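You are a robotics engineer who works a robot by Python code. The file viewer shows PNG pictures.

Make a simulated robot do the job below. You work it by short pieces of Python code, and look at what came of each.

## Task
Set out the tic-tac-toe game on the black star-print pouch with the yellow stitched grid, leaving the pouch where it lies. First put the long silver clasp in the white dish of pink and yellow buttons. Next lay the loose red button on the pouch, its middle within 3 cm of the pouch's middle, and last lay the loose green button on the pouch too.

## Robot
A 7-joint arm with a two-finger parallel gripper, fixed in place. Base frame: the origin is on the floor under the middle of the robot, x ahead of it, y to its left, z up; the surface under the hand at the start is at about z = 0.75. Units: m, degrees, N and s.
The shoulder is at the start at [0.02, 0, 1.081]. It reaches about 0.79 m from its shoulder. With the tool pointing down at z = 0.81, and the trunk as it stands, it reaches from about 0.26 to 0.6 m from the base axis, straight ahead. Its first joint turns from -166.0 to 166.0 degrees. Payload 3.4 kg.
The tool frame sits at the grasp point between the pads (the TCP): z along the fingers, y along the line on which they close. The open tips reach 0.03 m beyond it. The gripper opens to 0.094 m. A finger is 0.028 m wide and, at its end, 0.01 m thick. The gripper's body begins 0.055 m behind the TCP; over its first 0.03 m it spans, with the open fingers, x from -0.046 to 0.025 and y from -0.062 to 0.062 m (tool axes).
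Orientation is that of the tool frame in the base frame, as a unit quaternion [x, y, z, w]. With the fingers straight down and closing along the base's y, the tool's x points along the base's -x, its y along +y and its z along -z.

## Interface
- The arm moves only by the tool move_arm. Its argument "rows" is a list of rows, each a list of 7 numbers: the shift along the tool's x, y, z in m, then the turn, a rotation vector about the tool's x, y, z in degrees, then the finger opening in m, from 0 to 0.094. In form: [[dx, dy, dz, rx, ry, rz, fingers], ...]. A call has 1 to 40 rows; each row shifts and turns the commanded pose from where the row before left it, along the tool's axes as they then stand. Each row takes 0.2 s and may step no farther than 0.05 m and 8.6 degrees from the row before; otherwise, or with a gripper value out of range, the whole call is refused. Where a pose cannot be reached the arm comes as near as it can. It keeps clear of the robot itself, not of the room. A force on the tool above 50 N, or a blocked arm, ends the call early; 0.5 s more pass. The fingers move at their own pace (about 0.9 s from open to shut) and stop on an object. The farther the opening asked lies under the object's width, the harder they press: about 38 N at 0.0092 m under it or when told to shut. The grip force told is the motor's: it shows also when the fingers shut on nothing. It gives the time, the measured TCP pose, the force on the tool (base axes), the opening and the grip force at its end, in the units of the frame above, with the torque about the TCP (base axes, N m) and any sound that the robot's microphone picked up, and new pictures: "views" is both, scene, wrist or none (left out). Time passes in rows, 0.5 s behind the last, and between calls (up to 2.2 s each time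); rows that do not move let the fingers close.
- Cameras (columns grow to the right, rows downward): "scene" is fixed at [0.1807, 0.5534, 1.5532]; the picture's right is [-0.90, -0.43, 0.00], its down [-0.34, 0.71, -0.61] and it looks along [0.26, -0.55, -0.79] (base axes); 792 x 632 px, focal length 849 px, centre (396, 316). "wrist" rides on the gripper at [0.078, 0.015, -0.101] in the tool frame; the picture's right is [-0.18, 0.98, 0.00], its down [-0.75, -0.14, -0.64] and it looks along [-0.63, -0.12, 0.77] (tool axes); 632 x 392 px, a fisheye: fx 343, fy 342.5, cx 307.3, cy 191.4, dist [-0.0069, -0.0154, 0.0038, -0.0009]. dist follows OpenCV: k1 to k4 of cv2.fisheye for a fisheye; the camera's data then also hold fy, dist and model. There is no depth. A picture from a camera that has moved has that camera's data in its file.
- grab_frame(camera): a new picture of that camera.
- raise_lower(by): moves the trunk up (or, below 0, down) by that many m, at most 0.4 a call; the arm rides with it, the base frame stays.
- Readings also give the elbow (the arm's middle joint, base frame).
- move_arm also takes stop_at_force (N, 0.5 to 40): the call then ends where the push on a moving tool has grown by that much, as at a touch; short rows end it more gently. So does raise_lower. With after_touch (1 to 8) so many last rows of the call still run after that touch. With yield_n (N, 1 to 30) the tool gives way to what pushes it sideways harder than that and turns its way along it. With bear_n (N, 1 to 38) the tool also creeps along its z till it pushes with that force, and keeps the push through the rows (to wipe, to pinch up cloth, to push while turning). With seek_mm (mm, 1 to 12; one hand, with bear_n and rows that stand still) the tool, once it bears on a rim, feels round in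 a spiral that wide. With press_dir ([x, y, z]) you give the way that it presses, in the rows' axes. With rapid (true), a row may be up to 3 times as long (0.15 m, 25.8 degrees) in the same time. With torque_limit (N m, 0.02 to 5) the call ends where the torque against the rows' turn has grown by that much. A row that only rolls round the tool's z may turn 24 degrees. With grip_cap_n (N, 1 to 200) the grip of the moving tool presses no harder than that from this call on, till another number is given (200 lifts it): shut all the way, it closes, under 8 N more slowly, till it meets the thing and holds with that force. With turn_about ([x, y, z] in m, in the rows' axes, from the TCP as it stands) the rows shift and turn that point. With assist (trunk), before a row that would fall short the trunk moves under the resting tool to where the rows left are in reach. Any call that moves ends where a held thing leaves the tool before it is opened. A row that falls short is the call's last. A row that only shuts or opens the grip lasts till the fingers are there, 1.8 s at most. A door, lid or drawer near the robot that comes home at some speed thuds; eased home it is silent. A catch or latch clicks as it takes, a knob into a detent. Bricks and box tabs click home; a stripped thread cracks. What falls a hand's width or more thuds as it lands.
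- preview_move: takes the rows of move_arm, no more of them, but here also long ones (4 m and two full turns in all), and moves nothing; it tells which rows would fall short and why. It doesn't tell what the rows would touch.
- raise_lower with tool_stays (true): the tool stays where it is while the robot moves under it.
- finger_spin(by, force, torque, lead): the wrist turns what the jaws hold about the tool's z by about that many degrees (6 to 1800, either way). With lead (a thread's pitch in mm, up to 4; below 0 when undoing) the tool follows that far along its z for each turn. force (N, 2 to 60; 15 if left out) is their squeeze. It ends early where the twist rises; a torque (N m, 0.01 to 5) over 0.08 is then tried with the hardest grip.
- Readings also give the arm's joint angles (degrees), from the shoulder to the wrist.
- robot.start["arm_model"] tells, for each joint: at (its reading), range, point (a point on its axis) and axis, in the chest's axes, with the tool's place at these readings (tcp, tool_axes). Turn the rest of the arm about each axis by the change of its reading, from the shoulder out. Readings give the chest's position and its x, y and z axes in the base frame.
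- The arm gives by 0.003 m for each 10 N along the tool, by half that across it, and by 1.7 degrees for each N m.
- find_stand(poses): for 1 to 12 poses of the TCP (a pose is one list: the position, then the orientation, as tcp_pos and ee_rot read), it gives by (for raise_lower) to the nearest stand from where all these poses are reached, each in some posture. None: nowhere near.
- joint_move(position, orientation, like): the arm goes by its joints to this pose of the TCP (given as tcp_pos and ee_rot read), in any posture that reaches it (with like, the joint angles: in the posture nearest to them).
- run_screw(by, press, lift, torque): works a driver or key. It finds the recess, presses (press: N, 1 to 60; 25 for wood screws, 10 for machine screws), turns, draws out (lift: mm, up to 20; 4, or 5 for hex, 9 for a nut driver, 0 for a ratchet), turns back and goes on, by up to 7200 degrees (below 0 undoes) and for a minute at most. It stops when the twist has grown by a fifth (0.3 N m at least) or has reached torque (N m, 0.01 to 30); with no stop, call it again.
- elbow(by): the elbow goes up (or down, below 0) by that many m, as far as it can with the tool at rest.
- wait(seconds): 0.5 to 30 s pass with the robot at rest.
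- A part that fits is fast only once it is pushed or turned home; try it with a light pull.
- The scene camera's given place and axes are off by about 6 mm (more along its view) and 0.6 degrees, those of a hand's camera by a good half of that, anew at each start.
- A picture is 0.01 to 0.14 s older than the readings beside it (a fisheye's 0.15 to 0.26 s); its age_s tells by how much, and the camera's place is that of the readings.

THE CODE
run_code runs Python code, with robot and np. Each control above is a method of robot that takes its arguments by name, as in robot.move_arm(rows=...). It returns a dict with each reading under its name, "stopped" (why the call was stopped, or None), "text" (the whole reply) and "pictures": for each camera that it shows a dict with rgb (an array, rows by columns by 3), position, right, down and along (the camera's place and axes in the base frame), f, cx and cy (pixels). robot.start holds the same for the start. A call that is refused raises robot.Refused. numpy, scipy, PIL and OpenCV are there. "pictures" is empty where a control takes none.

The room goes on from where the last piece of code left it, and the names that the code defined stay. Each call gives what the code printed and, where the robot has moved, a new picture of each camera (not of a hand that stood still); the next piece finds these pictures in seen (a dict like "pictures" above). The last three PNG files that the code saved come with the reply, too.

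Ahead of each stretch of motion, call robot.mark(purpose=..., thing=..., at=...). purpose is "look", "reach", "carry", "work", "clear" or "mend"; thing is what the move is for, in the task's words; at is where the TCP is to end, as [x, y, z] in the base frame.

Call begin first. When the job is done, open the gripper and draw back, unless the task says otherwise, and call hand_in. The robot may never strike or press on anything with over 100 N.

Request:
begin()

```text
The code runs in /workdir/runs/start0.
time: 0.0
tcp_pos: [0.4625, 0.0013, 1.0292]
ee_rot: [0.0, 1.0, -0.001, -0.001]
ft_force: [-0.4, -0.9, 0.1]
wrist_torque: [-0.03, 0.01, -0.01]
width: 0.0937
grip_force: 0.1
joint angles: [0.4, 32.3, 0.7, 87.6, 0.7, 60.1, -0.4]
elbow: [0.2185, -0.0005, 1.3364]
trunk travel left (down, up): [-0.2, 0.186]
chest position: [0.0014, 0.0019, 1.0789]
chest axes: [[1.0, -0.0002, -0.0016], [0.0002, 1.0, -0.0007], [0.0016, 0.0007, 1.0]]
at 0 s; pictures: scene, wrist
```

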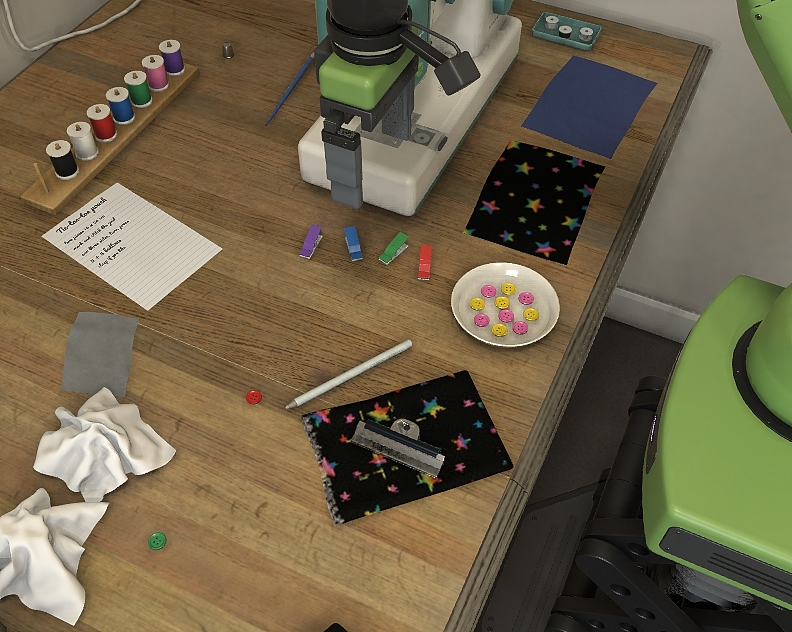

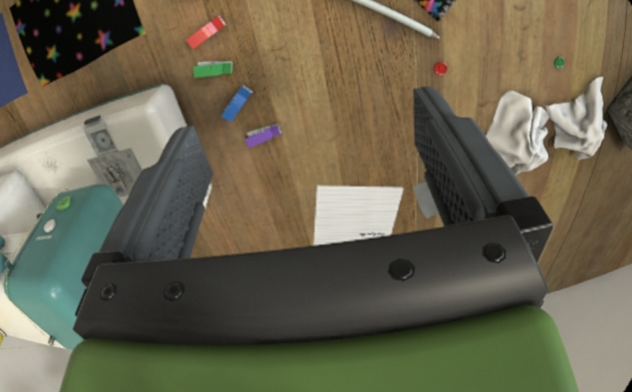

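```python
import numpy as np, cv2
from PIL import Image
S=robot.start
print(S.keys())
for k,v in S['pictures'].items():
    print(k,{a:(b if a!='rgb' else b.shape) for a,b in v.items()})
print(S['arm_model'])
sc=S['pictures']['scene']
def crop(p,x0,y0,x1,y1,s,name):
    im=p['rgb'][y0:y1,x0:x1]
    im=cv2.resize(im,None,fx=s,fy=s,interpolation=cv2.INTER_CUBIC)
    Image.fromarray(im).save(name)
crop(sc,280,340,530,540,5,'a.png')
crop(sc,430,240,580,370,6,'b.png')
```

```text
dict_keys(['stopped', 'text', 'time', 'tcp_pos', 'ee_rot', 'ft_force', 'wrist_torque', 'width', 'grip_force', 'joint angles', 'elbow', 'trunk travel left (down, up)', 'chest position', 'chest axes', 'pictures', 'arm_model'])
scene {'position': array([0.1807, 0.5534, 1.5532]), 'right': array([-0.9046, -0.4262,  0.    ]), 'down': array([-0.3366,  0.7144, -0.6134]), 'along': array([ 0.2614, -0.5549, -0.7897]), 'f': 849.2, 'cx': 396.0, 'cy': 316.0, 'age_s': 0.036, 'rgb': (632, 792, 3)}
wrist {'position': array([0.3845, 0.0146, 1.1311]), 'right': array([ 0.1844,  0.9828, -0.003 ]), 'down': array([ 0.7546, -0.1396,  0.6412]), 'along': array([ 0.6297, -0.1205, -0.7674]), 'f': 343.0, 'cx': 307.3, 'cy': 191.4, 'fy': 342.5, 'dist': array([-0.0069, -0.0154,  0.0038, -0.0009]), 'model': 'fisheye', 'age_s': 0.155, 'rgb': (392, 632, 3)}
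{'at': [0.36, 32.35, 0.68, 87.57, 0.74, 60.05, -0.41], 'range': [[-164.0, 164.0], [-84.0, 118.0], [-147.0, 147.0], [2.0, 147.0], [-84.0, 84.0], [-115.0, 115.0], [-172.0, 172.0]], 'point': [[0.0185, -0.0007, -0.1535], [0.0182, -0.0008, 0.0008], [0.0698, -0.0012, 0.0825], [0.2192, -0.0018, 0.2546], [0.3971, -0.0007, 0.1924], [0.4593, -0.0012, 0.1567], [0.4595, -0.0011, 0.0867]], 'axis': [[0.0016, 0.0007, -1.0], [0.0063, 1.0, 0.0007], [0.5337, -0.004, 0.8457], [-0.0038, 1.0, 0.0071], [-0.4973, 0.0043, -0.8676], [0.0074, 1.0, 0.0007], [0.0022, 0.0007, -1.0]], 'slides': [False, False, False, False, False, False, False], 'tcp': [0.4598, -0.001, -0.0483], 'tool_axes': [[-1.0, 0.0003, -0.0022], [0.0003, 1.0, 0.0007], [0.0022, 0.0007, -1.0]]}
at 0 s; pictures: a.png, b.png
```

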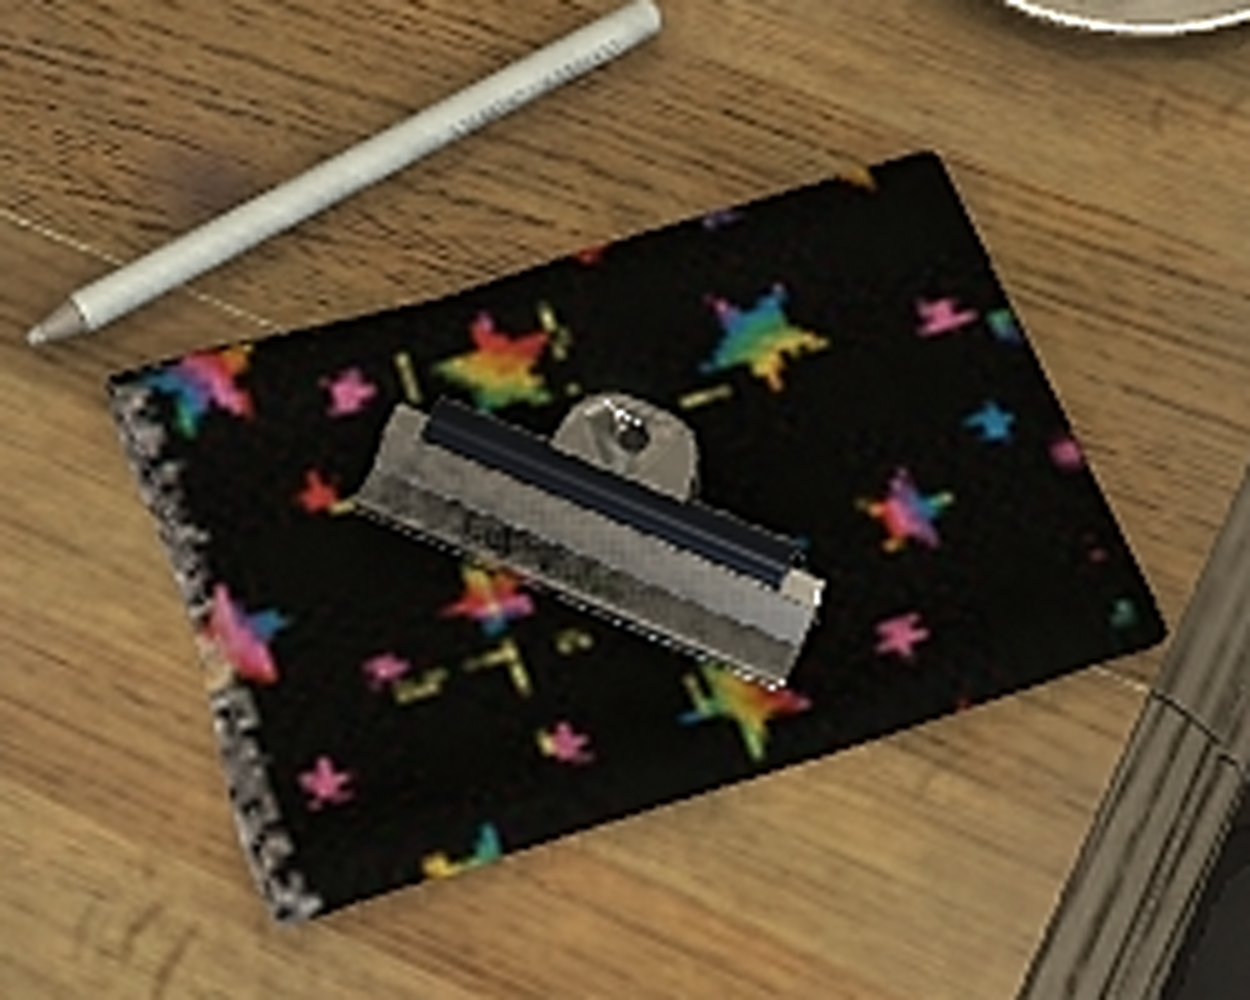

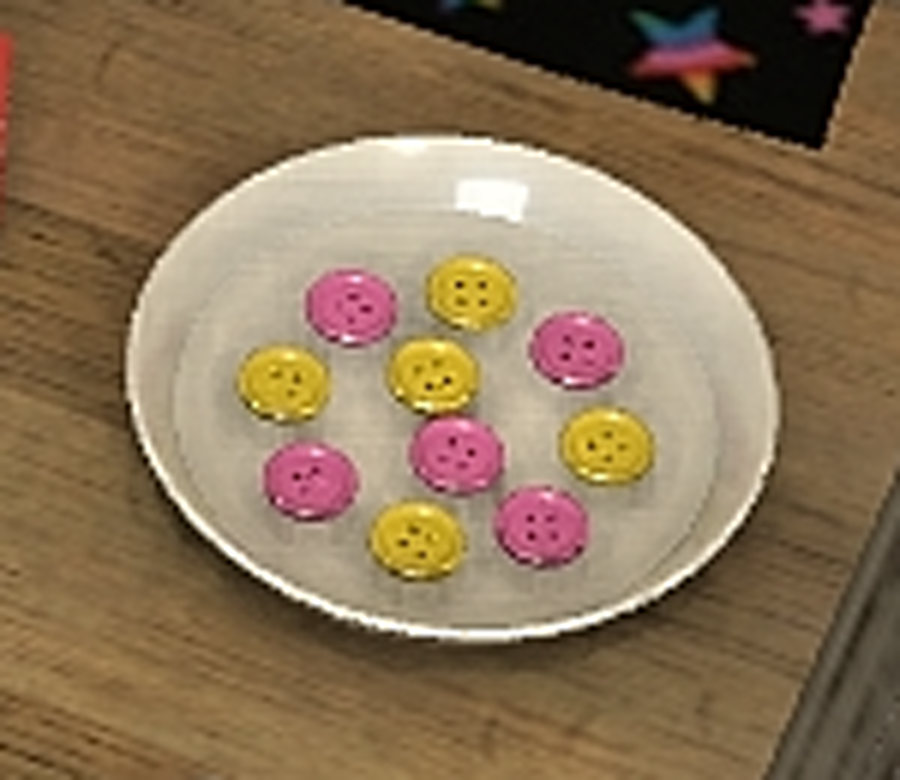

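```python
from scipy.spatial.transform import Rotation as R
def ray(p,u,v):
    if p.get('model')=='fisheye':
        K=np.array([[p['f'],0,p['cx']],[0,p['fy'],p['cy']],[0,0,1]])
        x=(u-p['cx'])/p['f']; y=(v-p['cy'])/p['fy']
        td=np.hypot(x,y); th=td; k=p['dist']
        for _ in range(20):
            th=td/(1+k[0]*th**2+k[1]*th**4+k[2]*th**6+k[3]*th**8)
        d=np.array([np.sin(th)*x/max(td,1e-9),np.sin(th)*y/max(td,1e-9),np.cos(th)])
    else:
        d=np.array([(u-p['cx'])/p['f'],(v-p['cy'])/p['f'],1])
    w=d[0]*p['right']+d[1]*p['down']+d[2]*p['along']
    return np.array(p['position']),w/np.linalg.norm(w)
def onz(p,u,v,z=0.75):
    o,d=ray(p,u,v); return o+d*(z-o[2])/d[2]
def proj(p,P):
    q=np.array(P)-p['position']; x,y,z=q@p['right'],q@p['down'],q@p['along']
    if p.get('model')=='fisheye':
        r=np.hypot(x,y); th=np.arctan2(r,z); k=p['dist']
        td=th*(1+k[0]*th**2+k[1]*th**4+k[2]*th**6+k[3]*th**8)
        return np.array([p['cx']+p['f']*td*x/r,p['cy']+p['fy']*td*y/r])
    return np.array([p['cx']+p['f']*x/z,p['cy']+p['f']*y/z])
def tri(obs):
    A=np.zeros((3,3));b=np.zeros(3);rs=[]
    for p,u,v in obs:
        o,d=ray(p,u,v);M=np.eye(3)-np.outer(d,d);A+=M;b+=M@o;rs.append((o,M))
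    X=np.linalg.solve(A,b)
    return X,[np.linalg.norm(M@(X-o)) for o,M in rs]
np.set_printoptions(precision=4,suppress=True)
wr=S['pictures']['wrist']
for n,(u,v) in dict(red=(254,397),green=(157,541),p1=(301.5,416),p2=(467,370),p3=(513.5,467),p4=(336,524),pencil=(286,408),pencil2=(411,343)).items():
    print(n,onz(sc,u,v,0.752))
for n,(u,v) in dict(c1=(351,441),c2=(436,477),c3=(444,457),c4=(360,421),h=(406,427),b1=(366,423),b2=(438,454)).items():
    print(n,onz(sc,u,v,0.765))
for n,(u,v) in dict(l=(451,302),r=(560,308),t=(503,262),b=(508,347)).items():
    print(n,onz(sc,u,v,0.77))
print(tri([(sc,254,397),(wr,440,68.5)]))
print(tri([(sc,157,541),(wr,559,63)]))
print(tri([(sc,286,408),(wr,439,38)]))
crop(wr,330,0,632,130,4,'a.png')
crop(sc,130,370,330,570,5,'b.png')
crop(sc,340,405,460,490,10,'c.png')
```

```text
red [0.5402 0.1609 0.752 ]
green [0.5398 0.3467 0.752 ]
p1 [0.4804 0.1599 0.752 ]
p2 [0.3396 0.0264 0.752 ]
p3 [0.2488 0.1194 0.752 ]
p4 [0.3877 0.2552 0.752 ]
pencil [0.5009 0.1582 0.752 ]
pencil2 [0.4131 0.019  0.752 ]
c1 [0.4134 0.1708 0.765 ]
c2 [0.3155 0.171  0.765 ]
c3 [0.3172 0.1464 0.765 ]
c4 [0.4158 0.145  0.765 ]
h [0.368  0.1307 0.765 ]
b1 [0.4088 0.1445 0.765 ]
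b2 [0.3242 0.1458 0.765 ]
l [ 0.39   -0.0436  0.77  ]
r [ 0.2705 -0.0899  0.77  ]
t [ 0.3568 -0.1289  0.77  ]
b [ 0.3059 -0.0108  0.77  ]
(array([0.5451, 0.153 , 0.7351]), [np.float64(0.0023947200014405533), np.float64(0.0023947200014406093)])
(array([0.5427, 0.3435, 0.739 ]), [np.float64(0.002648621577186906), np.float64(0.002648621577186928)])
(array([0.5035, 0.1517, 0.7386]), [np.float64(0.0025636935186915035), np.float64(0.0025636935186915664)])
at 0 s; pictures: a.png, b.png, c.png
```

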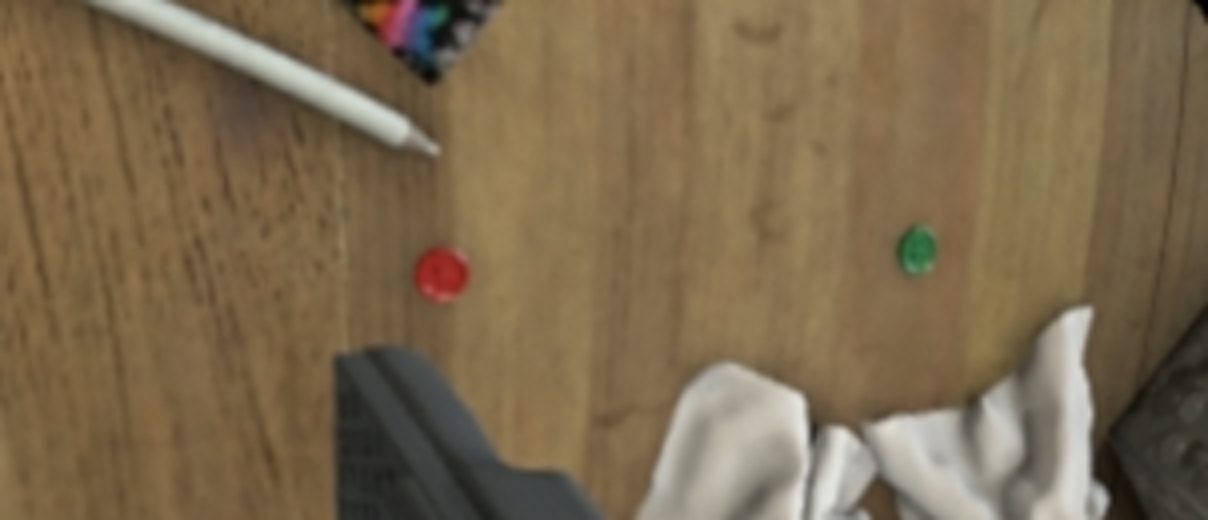

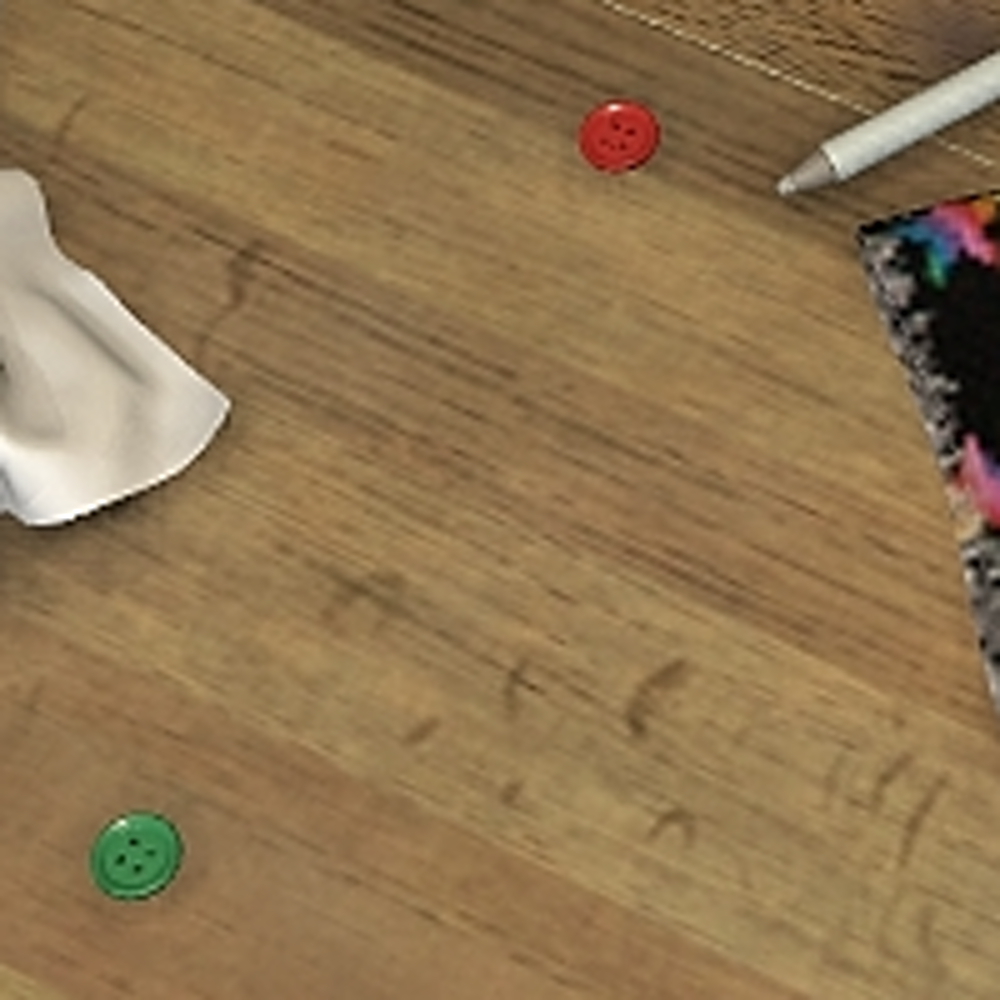

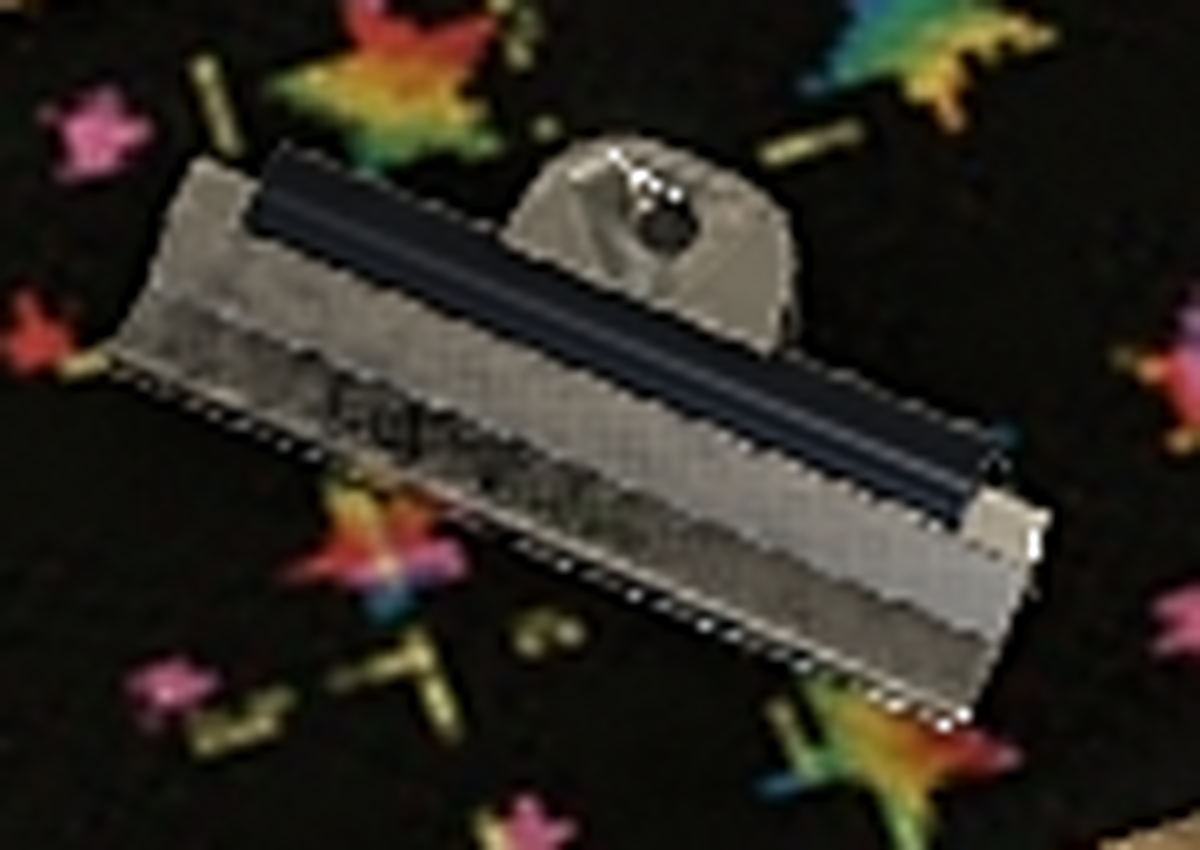

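```python
from scipy.spatial.transform import Slerp
def Rd(yaw=0):  # tool straight down, turned by yaw about base z
    return R.from_euler('z',yaw,degrees=True)*R.from_quat([0,1,0,0])
def pose(p,yaw=0): return list(p)+list(Rd(yaw).as_quat())
allp=[pose([0.365,0.155,0.785]),pose([0.33,-0.07,0.79]),pose([0.543,0.157,0.775]),pose([0.541,0.345,0.775]),pose([0.541,0.345,0.85]),pose([0.365,0.14,0.785])]
for P in allp: print(P[:3],robot.find_stand(poses=[P])['text'])
print(robot.find_stand(poses=allp)['text'])
print(robot.find_stand(poses=[pose([0.541,0.345,0.775],30),pose([0.541,0.345,0.85],30)])['text'])
for u,v in [(446,630),(512,482),(600,290),(700,48)]: print('edge',onz(sc,u,v,0.745))
```

```text
[0.365, 0.155, 0.785] by: 0.0
[0.33, -0.07, 0.79] by: 0.0
[0.543, 0.157, 0.775] by: -0.1
[0.541, 0.345, 0.775] by: None
[0.541, 0.345, 0.85] by: None
[0.365, 0.14, 0.785] by: 0.0
by: None
by: None
edge [0.2472 0.3023 0.745 ]
edge [0.2447 0.1327 0.745 ]
edge [ 0.2377 -0.1586  0.745 ]
edge [ 0.2401 -0.7114  0.745 ]
at 0 s; pictures: scene, wrist
```

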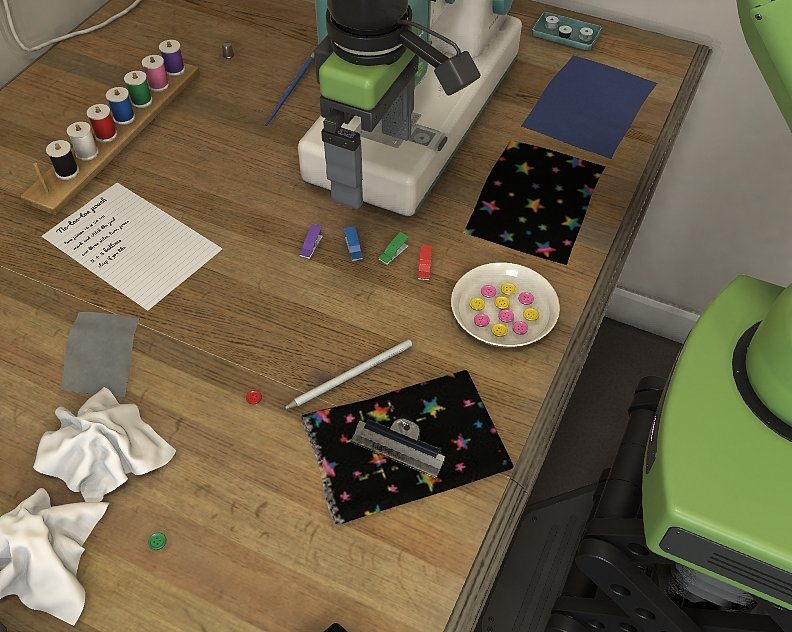

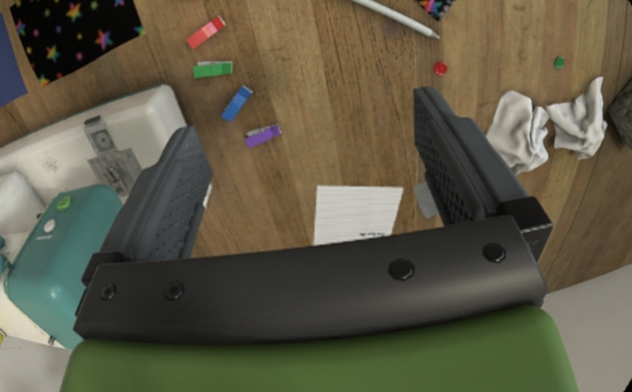

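```python
def Rl(yaw=0,lean=0):  # lean: the fingers point outward (along the yawed +x)
    return R.from_euler('z',yaw,degrees=True)*R.from_euler('y',-lean,degrees=True)*R.from_quat([0,1,0,0])
print(Rl(0,15).as_matrix())
def poseT(tip,yaw=0,lean=0):
    r=Rl(yaw,lean); return list(np.array(tip)-r.apply([0,0,0.03]))+list(r.as_quat())
for lean in (8,10,12,14,16,18,20,25):
    print(lean,robot.find_stand(poses=[poseT([0.541,0.345,0.748],33,lean)])['text'],robot.find_stand(poses=[poseT([0.541,0.345,0.748],33,lean),poseT([0.525,0.335,0.80],33,lean),pose([0.543,0.157,0.775],0),pose([0.365,0.155,0.785]),pose([0.33,-0.07,0.79])])['text'])
for yaw in (0,16): print(robot.find_stand(poses=[pose([0.543,0.157,0.775],yaw)])['text'])
print(robot.preview_move(rows=[[-0.08,0.156,0.254,0,0,0,0.05]])['text'])
print(robot.preview_move(rows=[[-0.078,0.344,0.254,0,0,0,0.05]])['text'])
crop(sc,300,90,420,220,8,'a.png')
crop(wr,100,70,540,270,3,'b.png')
```

```text
[[-0.9659  0.      0.2588]
 [ 0.      1.      0.    ]
 [-0.2588  0.     -0.9659]]
8 by: None by: None
10 by: None by: None
12 by: None by: None
14 by: None by: None
16 by: None by: None
18 by: -0.1 by: -0.1
20 by: -0.1 by: -0.1
25 by: -0.1 by: -0.1
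by: -0.1
by: -0.1
every row is in reach
would fall short: row 1 (row 1: the arm is stretched; short by 0.073 m and 0.0 degrees; no clear posture reaches the last pose from here; it does with the tool turned by [21.0, -21.0, 0.0] degrees about the base axes; with assist the robot looks for a place from which the rows are in reach)
at 0 s; pictures: scene, wrist, a.png, b.png
```

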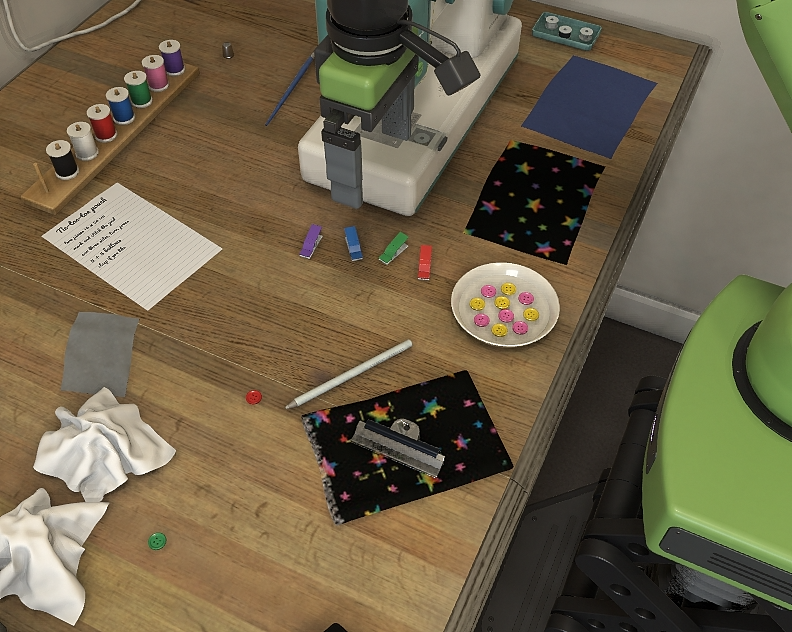

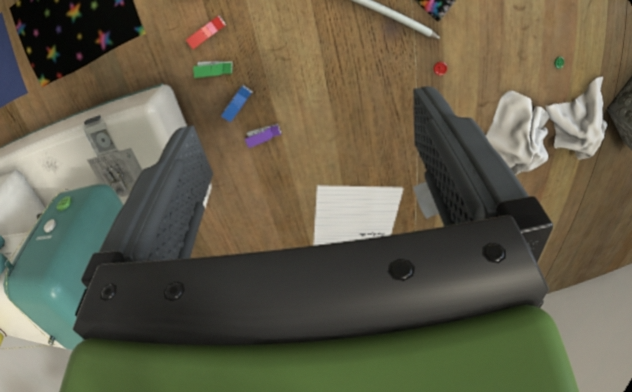

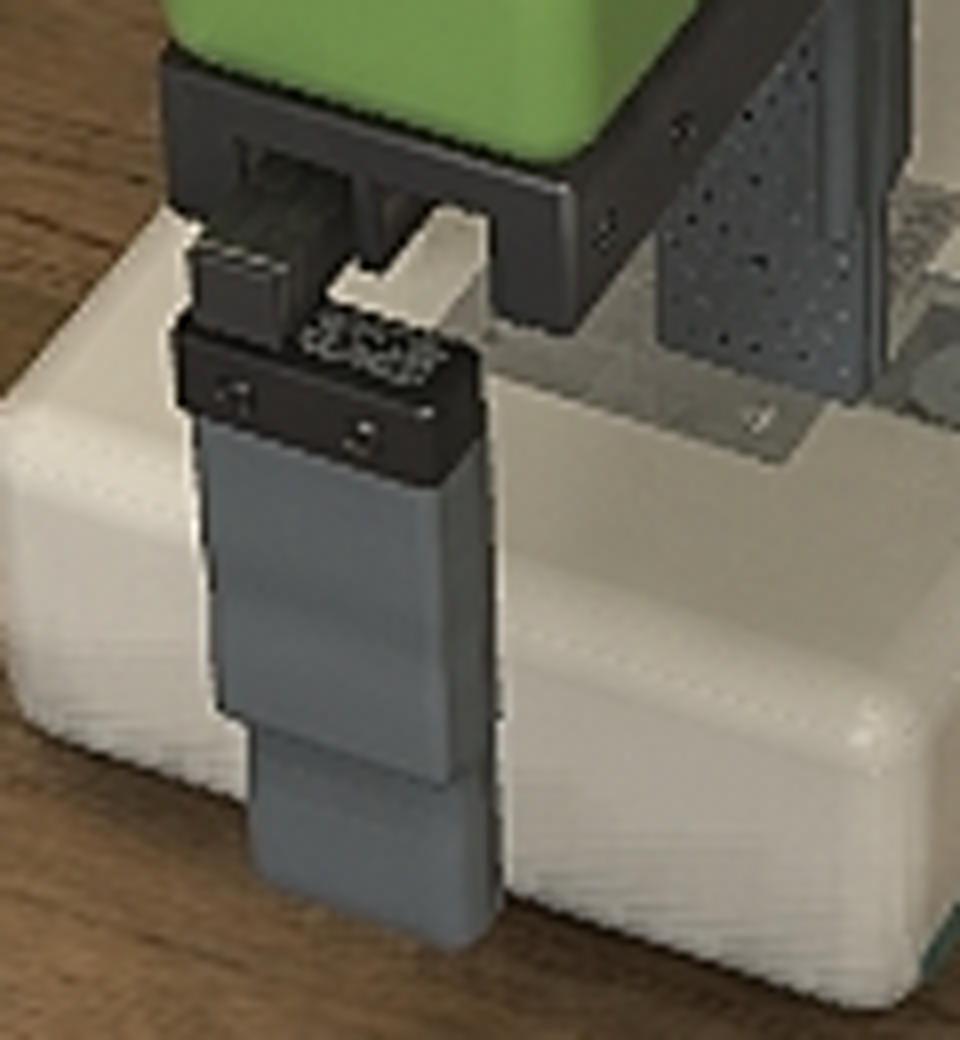

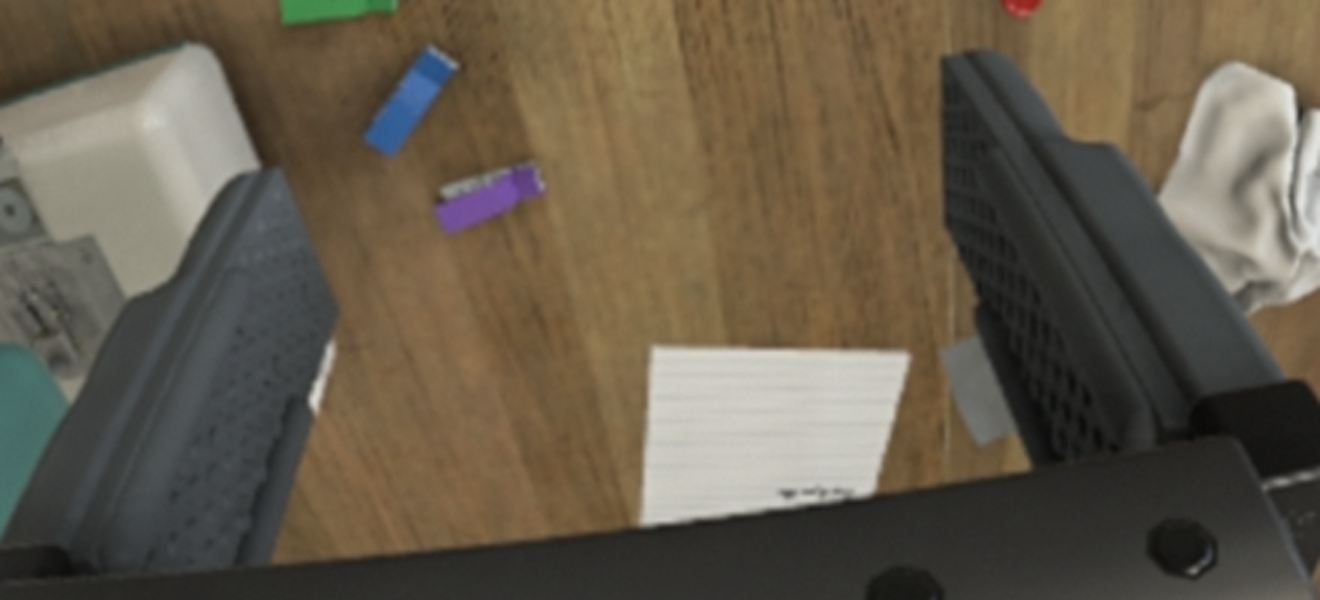

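```python
cur=dict(p=np.array(S['tcp_pos']),r=R.from_quat(S['ee_rot']),w=0.094)
log=[]
def upd(res):
    cur['p']=np.array(res['tcp_pos']); cur['r']=R.from_quat(res['ee_rot']); cur['res']=res
    print({k:res[k] for k in ('stopped','tcp_pos','ee_rot','ft_force','width','grip_force','joint angles','chest position') if k in res})
    return res
def rows_from(ps,rs,ws,p0=None,r0=None):
    p=cur['p'] if p0 is None else p0; r=cur['r'] if r0 is None else r0; rows=[]
    for P,Q,w in zip(ps,rs,ws):
        rows.append([float(x) for x in list(r.inv().apply(np.array(P)-p))+list((r.inv()*Q).as_rotvec(degrees=True))+[w]])
        p=np.array(P); r=Q
    return rows
def path(pts,r1=None,w1=None,step=0.035,rstep=6,rwin=(0,1),wwin=(0,0.8),nmin=2,cut=0.04):
    """flowing path through pts (corners rounded), eased in and out"""
    P=[cur['p']]+[np.array(q,float) for q in pts]
    dense=[P[0]]
    for i in range(1,len(P)-1):
        a,b,c=P[i-1],P[i],P[i+1]
        la,lc=np.linalg.norm(a-b),np.linalg.norm(c-b)
        ka=min(cut,la*0.5); kc=min(cut,lc*0.5)
        A=b+(a-b)/la*ka; C=b+(c-b)/lc*kc
        for t in np.linspace(0,1,15): dense.append((1-t)**2*A+2*t*(1-t)*b+t*t*C)
    dense.append(P[-1]); dense=np.array(dense)
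    s=np.r_[0,np.cumsum(np.linalg.norm(np.diff(dense,axis=0),axis=1))]; L=s[-1]
    r1=cur['r'] if r1 is None else r1; w1=cur['w'] if w1 is None else w1
    rv=(cur['r'].inv()*r1).as_rotvec(); ang=np.degrees(np.linalg.norm(rv))
    n=int(max(nmin,np.ceil(1.35*L/step),np.ceil(1.35*ang/rstep/(rwin[1]-rwin[0]))))
    t=np.arange(1,n+1)/n; e=0.35*t+0.65*(3*t**2-2*t**3)
    ps=[np.array([np.interp(x*L,s,dense[:,k]) for k in range(3)]) for x in e]
    rs=[cur['r']*R.from_rotvec(rv*np.clip((x-rwin[0])/(rwin[1]-rwin[0]),0,1)) for x in e]
    ws=[cur['w']+(w1-cur['w'])*np.clip((x-wwin[0])/(wwin[1]-wwin[0]),0,1) for x in e]
    return rows_from(ps,rs,ws)
def go(rows,**k):
    k.setdefault('views','both')
    res=robot.move_arm(rows=rows,**k); cur['w']=rows[-1][6]; upd(res); log.append(res); return res
robot.mark(purpose='reach',thing='long silver clasp',at=[0.365,0.152,0.86])
upd(robot.raise_lower(by=-0.1))
w0=robot.grab_frame(camera='wrist')['pictures']['wrist']
rows=path([[0.375,0.14,0.895],[0.365,0.152,0.86]],Rd(0),0.075)
print(robot.preview_move(rows=rows)['text'])
h1=go(rows)
```

```text
{'stopped': None, 'tcp_pos': [0.4625, 0.001, 0.9297], 'ee_rot': [0.0, 1.0, -0.001, -0.001], 'ft_force': [-0.8, 0.7, -0.2], 'width': 0.0937, 'grip_force': 0.0, 'joint angles': [0.2, 32.3, 0.5, 87.4, 0.7, 60.3, -0.3], 'chest position': [0.0011, 0.0012, 0.9792]}
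every row is in reach
{'stopped': None, 'tcp_pos': [0.3649, 0.1507, 0.8598], 'ee_rot': [0.001, 1.0, 0.002, -0.001], 'ft_force': [-0.3, -0.2, 0.3], 'width': 0.0751, 'grip_force': 0.1, 'joint angles': [-15.9, 29.4, 11.5, 112.4, 6.8, 38.3, 21.7], 'chest position': [0.0008, 0.0016, 0.9793]}
at 4 s; pictures: scene, wrist
```

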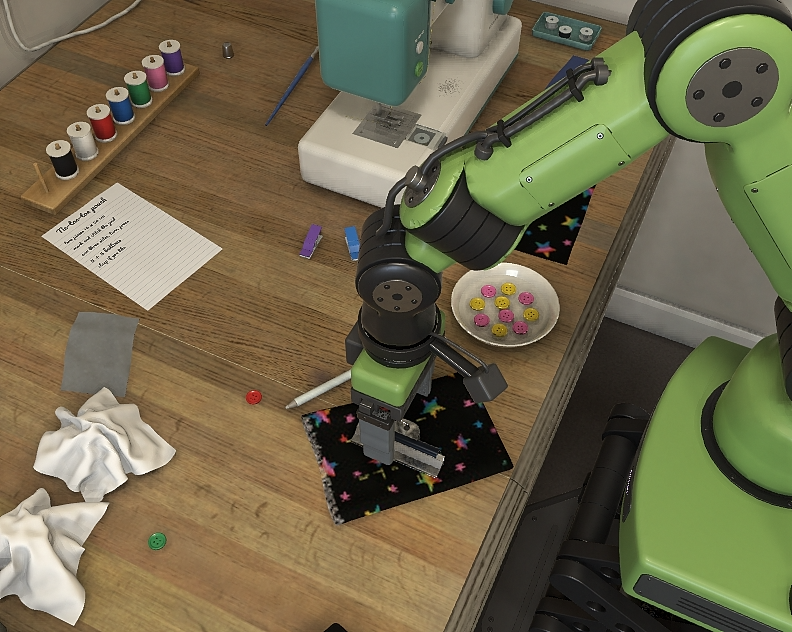

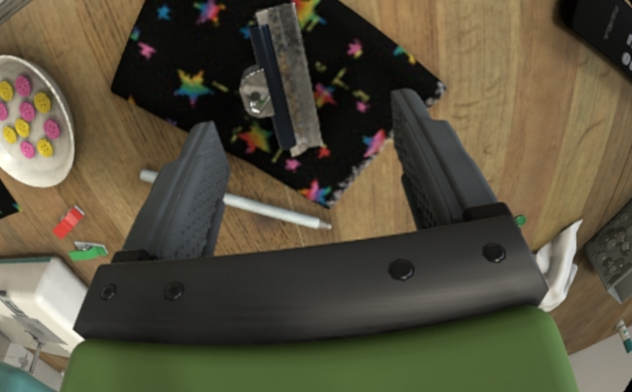

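```python
w1=robot.grab_frame(camera='wrist')['pictures']['wrist']
s1=robot.grab_frame(camera='scene')['pictures']['scene']
def avg(cam,n=5):
    ps=[robot.grab_frame(camera=cam)['pictures'][cam] for _ in range(n)]
    p=dict(ps[-1]); p['rgb']=np.mean([q['rgb'].astype(float) for q in ps],0).astype(np.uint8); return p
w1=avg('wrist')
print({a:b for a,b in w1.items() if a!='rgb'})
crop(w1,210,0,370,170,7,'a.png')
crop(w1,0,0,632,260,2,'b.png')
crop(w0,0,0,632,260,2,'c.png')
```

```text
{'position': array([0.2859, 0.1638, 0.9607]), 'right': array([0.184 , 0.983 , 0.0036]), 'down': array([ 0.7546, -0.1436,  0.6403]), 'along': array([ 0.6299, -0.1151, -0.7681]), 'f': 343.0, 'cx': 307.3, 'cy': 191.4, 'fy': 342.5, 'dist': array([-0.0069, -0.0154,  0.0038, -0.0009]), 'model': 'fisheye', 'age_s': 0.17}
at 4 s; pictures: a.png, b.png, c.png
```

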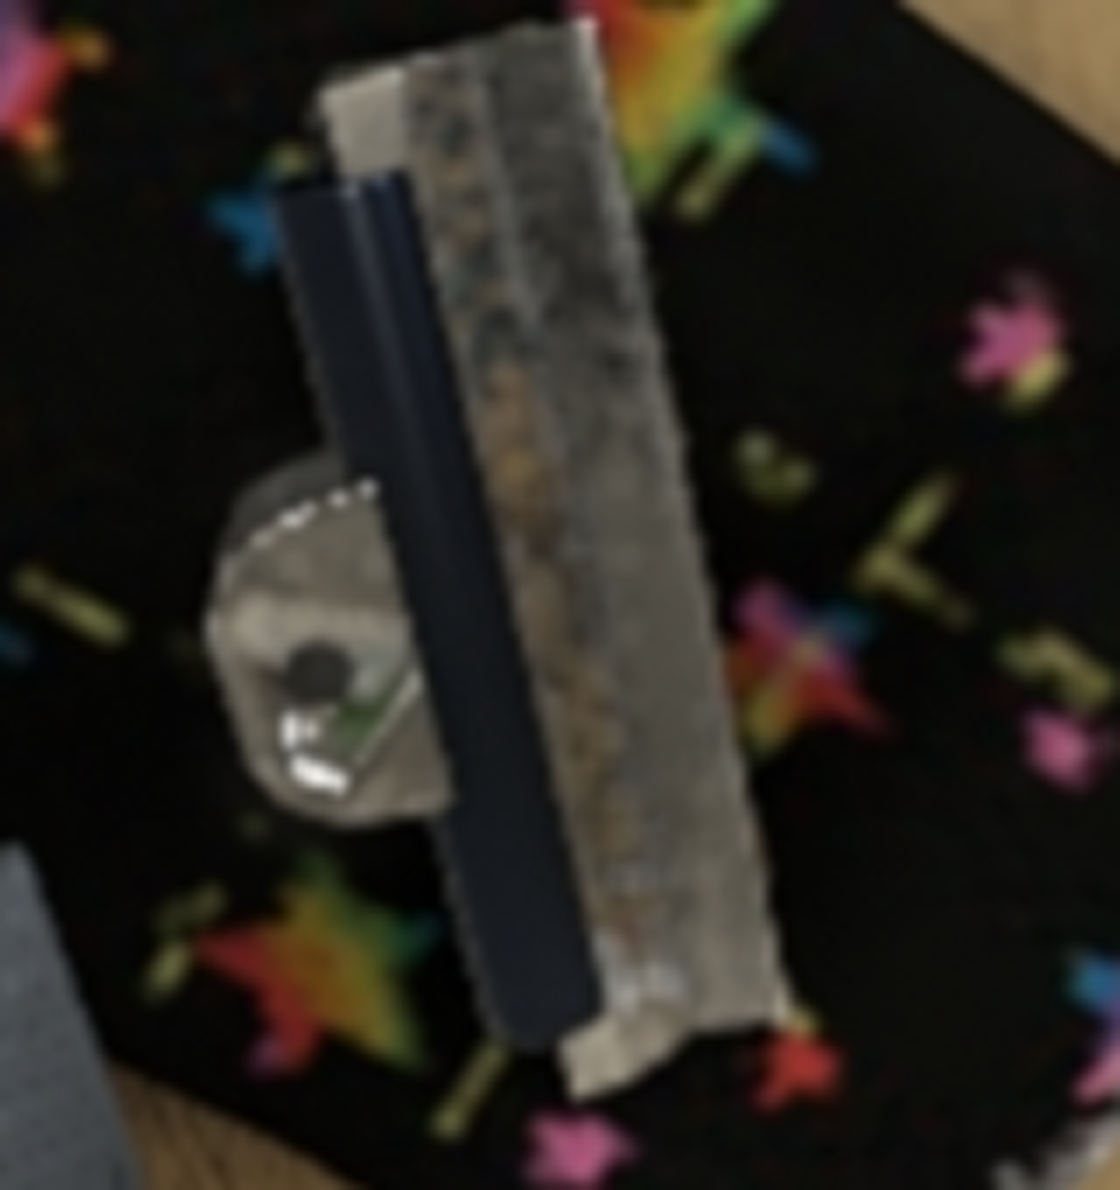

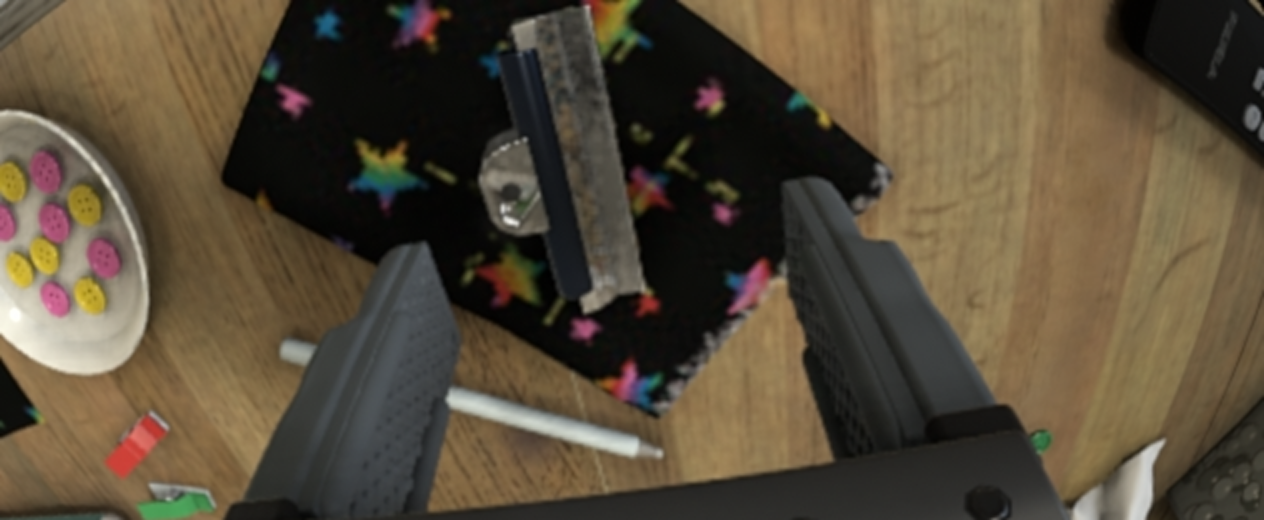

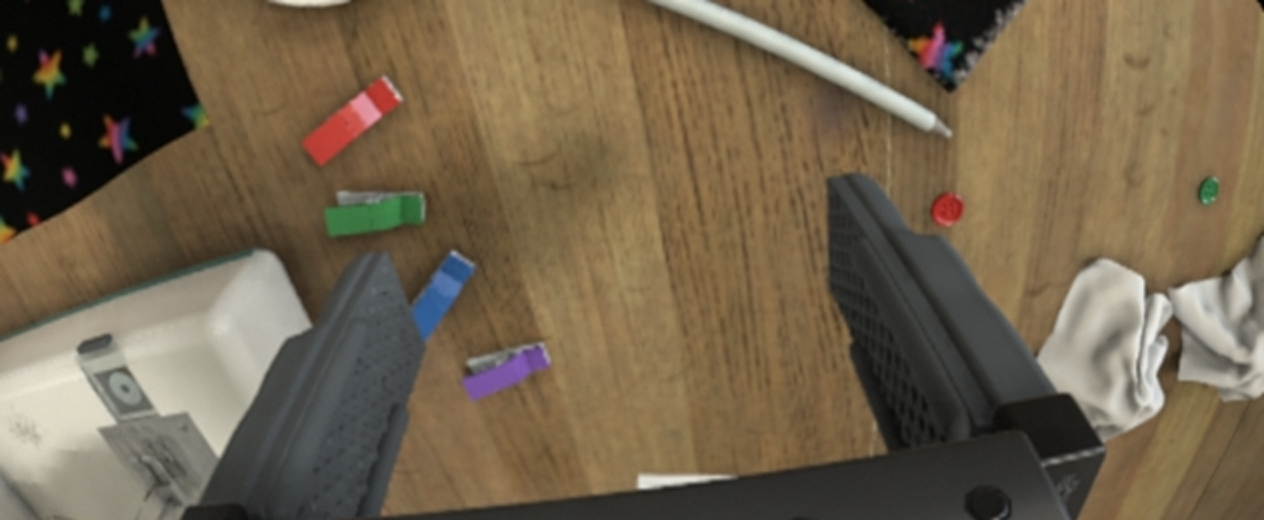

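```python
from scipy.optimize import least_squares
def C(x0,y0,s): return lambda u,v:(x0+(u+0.5)/s-0.5,y0+(v+0.5)/s-0.5)
sa=C(280,340,5); sb=C(430,240,6); sbt=C(130,370,5); sc10=C(340,405,10); wra=C(330,0,4); h2=C(0,0,2); w7=C(210,0,7); wr3=C(100,70,3)
pics=dict(sc=sc,wr=wr,w0=w0,w1=w1)
F={
'red':dict(sc=sbt(620,136),wr=wra(442,274),w0=h2(947,209)),
'green':dict(sc=sbt(137,855),wr=wra(917,250),w0=h2(1208,190),w1=h2(1041,440)),
'ptip':dict(sc=sbt(780,190),wr=wra(440,153),w0=h2(951,135),w1=h2(662,455)),
'p1':dict(sc=sa(106,381),wr=wra(432,85),w0=h2(950,92),w1=h2(660,417)),
'st1':dict(sc=sa(348,392),w1=w7(578,1150)),
'st2':dict(sc=sa(318,492),w1=w7(800,1068)),
'st3':dict(sc=sa(385,668),w1=w7(1062,748)),
'st4':dict(sc=sa(566,742),w1=w7(1015,340)),
'st5':dict(sc=sa(992,422),w1=h2(327,24)),
'st6':dict(sc=sa(942,316),w1=h2(292,100)),
'stitch':dict(sc=sc10(812,143),w1=w7(70,605)),
'stitch2':dict(sc=sc10(547,632),w1=w7(772,468)),
'd1':dict(sc=sb(417,539),w1=h2(85,205)),
'd2':dict(sc=sb(309,481),w1=h2(103,258)),
'd3':dict(sc=sb(541,526),w1=h2(46,172)),
'd4':dict(sc=sb(283,383),w1=h2(90,295)),
'd5':dict(sc=sb(351,307),w1=h2(54,298)),
'd6':dict(sc=sb(457,454),w1=h2(54,222)),
'd7':dict(sc=sb(433,374),w1=h2(44,256)),
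'cloth':dict(sc=sb(825,150) if False else (464.5,231),w0=h2(209,126),w1=h2(42,425)),
'jawA':dict(sc=sc10(962,722),w1=w7(590,20)),
'jawB':dict(sc=sc10(105,355),w1=w7(788,1018)),
'backA':dict(sc=sc10(1048,515),w1=w7(322,95)),
'backB':dict(sc=sc10(197,157),w1=w7(572,1100)),
'hole':dict(sc=sc10(665,222),w1=w7(318,672)),
}
# nominal wrist camera in the tool frame
r_s=R.from_quat(S['ee_rot']); p_s=np.array(S['tcp_pos'])
wt=dict(wr); wt['position']=r_s.inv().apply(wr['position']-p_s)
for k in ('right','down','along'): wt[k]=r_s.inv().apply(wr[k])
print(wt['position'],wt['right'],wt['down'],wt['along'])
def corr(p,x):  # x: shift and turn in the camera's own axes
    M=np.array([p['right'],p['down'],p['along']]).T
    q=dict(p); q['position']=p['position']+M@x[:3]
    M2=M@R.from_rotvec(x[3:6]).as_matrix(); q['right'],q['down'],q['along']=M2.T
    return q
tips=[([0.014,-0.0469,0.03],wr3(279,168)),([-0.014,-0.0469,0.03],wr3(339,313)),([0.014,0.0469,0.03],wr3(941,58)),([-0.014,0.0469,0.03],wr3(945,228))]
for P,uv in tips: print(proj(wt,P),uv)
def ba(F,pics,tips=(),extra=None,show=True):
    names=list(F); X0=[tri([(pics[k],*uv) for k,uv in F[n].items()])[0] for n in names]
    def cams(x): return {k:corr(p,x[6:12] if p.get('model')=='fisheye' else x[:6]) for k,p in pics.items()}
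    def f(x):
        cs=cams(x); r=[x[:3]/np.array([0.005,0.005,0.008]),x[3:6]/np.radians(0.5),x[6:9]/0.003,x[9:12]/np.radians(0.35)]
        X={n:x[12+3*i:15+3*i] for i,n in enumerate(names)}
        for n in names:
            for k,uv in F[n].items(): r.append((proj(cs[k],X[n])-uv)/0.8)
        for P,uv in tips: r.append((proj(corr(wt,x[6:12]),P)-uv)/2.5)
        if extra: r.append(np.atleast_1d(extra(X)))
        return np.concatenate(r)
    s=least_squares(f,np.r_[np.zeros(12),np.ravel(X0)],x_scale=0.005,loss='soft_l1',f_scale=1.5); x=s.x; cs=cams(x)
    X={n:x[12+3*i:15+3*i] for i,n in enumerate(names)}
    if show:
        print('scene',x[:3],np.degrees(x[3:6]),'wrist',x[6:9],np.degrees(x[9:12]))
        for n in names: print(n,X[n],[round(float(np.linalg.norm(proj(cs[k],X[n])-uv)),1) for k,uv in F[n].items()])
    return x[:6],x[6:12],X
xs,xw,X=ba(F,pics)
for P,uv in tips: print(proj(corr(wt,xw),P),uv)
```

```text
[ 0.0782  0.0131 -0.1018] [-0.1844  0.9828  0.0007] [-0.7533 -0.1409 -0.6424] [-0.6312 -0.119   0.7664]
[203.4067 130.0104] (192.66666666666669, 125.66666666666666)
[222.7894 177.8136] (212.66666666666669, 174.0)
[413.1309  95.3198] (413.3333333333333, 89.0)
[414.2065 149.0572] (414.6666666666667, 145.66666666666669)
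scene [ 0.0034 -0.0045  0.0061] [ 0.1072  0.2901 -0.4036] wrist [ 0.002  -0.0001  0.0002] [0.2263 0.2712 0.2389]
red [0.5346 0.1513 0.7531] [0.2, 0.2, 0.1]
green [0.5326 0.3369 0.7538] [0.6, 0.7, 0.5, 1.5]
ptip [0.4944 0.1497 0.7573] [0.5, 0.4, 0.1, 0.7]
p1 [0.4751 0.1506 0.7541] [0.3, 0.7, 0.4, 0.7]
st1 [0.4265 0.1303 0.7541] [0.1, 0.1]
st2 [0.4212 0.1547 0.7535] [0.0, 0.0]
st3 [0.3897 0.1853 0.7528] [0.2, 0.1]
st4 [0.3476 0.1856 0.7555] [0.0, 0.0]
st5 [0.2973 0.0761 0.7536] [0.2, 0.1]
st6 [0.3181 0.0536 0.7499] [0.1, 0.1]
stitch [0.3566 0.0963 0.7522] [0.2, 0.1]
stitch2 [0.357  0.1627 0.7527] [0.2, 0.1]
d1 [ 0.3229 -0.0529  0.7551] [0.0, 0.0]
d2 [ 0.3468 -0.0555  0.7571] [0.1, 0.1]
d3 [ 0.3019 -0.066   0.7556] [0.1, 0.1]
d4 [ 0.3612 -0.0784  0.7545] [0.2, 0.2]
d5 [ 0.3556 -0.1016  0.7561] [0.4, 0.3]
d6 [ 0.3233 -0.076   0.7552] [0.1, 0.1]
d7 [ 0.3347 -0.0917  0.7569] [0.0, 0.0]
cloth [ 0.4214 -0.18    0.7559] [1.3, 0.8, 0.1]
jawA [0.313  0.155  0.7558] [0.0, 0.0]
jawB [0.413  0.1548 0.7562] [0.4, 0.3]
backA [0.3134 0.1332 0.7638] [0.2, 0.1]
backB [0.4128 0.1331 0.765 ] [0.7, 0.4]
hole [0.3627 0.121  0.7679] [0.3, 0.2]
[197.2252 132.1515] (192.66666666666669, 125.66666666666666)
[217.0833 179.8085] (212.66666666666669, 174.0)
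[406.7599  96.1892] (413.3333333333333, 89.0)
[408.4554 150.1111] (414.6666666666667, 145.66666666666669)
at 4 s; pictures: none, as the robot has not moved
```

```python
wtc=corr(wt,xw); scc=corr(sc,xs)
def ony(p,u,v,y):
    o,d=ray(p,u,v); return o+d*(y-o[1])/d[1]
for P,uv in tips: print(ony(wtc,*uv,P[1]))
for nm,(a,b) in dict(near=(0,2),far=(1,3)).items():
    o,d1=ray(wtc,*tips[a][1]); o,d2=ray(wtc,*tips[b][1])
    s=least_squares(lambda t:(o+d2*t[1])-(o+d1*t[0])-np.array([0,0.0937,0]),[0.15,0.15])
    print(nm,o+d1*s.x[0],o+d2*s.x[1])
s8=C(300,90,8)
for uv,y in [((252,880),0.057),((458,952),0.057),((660,338),-0.0469),((862,402),-0.0469)]:
    print(ony(scc,*s8(*uv),p_s[1]+y)-p_s)
crop(w1,150,70,470,230,4,'a.png')
s1=avg('scene'); crop(s1,340,380,460,490,9,'b.png')
w1c=corr(w1,xw)
for n,uv,z in [('handle end',w7(205,625),0.771),('handle end lower',w7(205,625),0.755),('barrel A',w7(278,185),0.76),('barrel B',w7(495,1030),0.76)]:
    print(n,onz(w1c,*uv,z))
print(onz(scc,*sc10(690,150),0.771))
for n,uv in dict(p1=sa(106,381),p2=sa(935,150),p3=sa(1168,637),p4=sa(283,922)).items(): print(n,onz(scc,*uv,0.753))
```

```text
[ 0.0186 -0.0469  0.0281]
[-0.0088 -0.0469  0.028 ]
[0.0224 0.0469 0.0185]
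[-0.0041  0.0469  0.0184]
near [ 0.0202 -0.0452  0.0246] [0.0196 0.0485 0.0244]
far [-0.0066 -0.0453  0.0247] [-0.0078  0.0483  0.0239]
[ 0.0102  0.057  -0.0291]
[-0.0163  0.057  -0.0292]
[ 0.0086 -0.0469 -0.027 ]
[-0.0189 -0.0469 -0.027 ]
handle end [0.3549 0.1134 0.771 ]
handle end lower [0.3607 0.109  0.755 ]
barrel A [0.3208 0.1272 0.76  ]
barrel B [0.4067 0.1263 0.76  ]
[0.3636 0.1134 0.771 ]
p1 [0.4757 0.15   0.753 ]
p2 [0.3359 0.0151 0.753 ]
p3 [0.2447 0.1082 0.753 ]
p4 [0.3822 0.2445 0.753 ]
at 4 s; pictures: a.png, b.png
```

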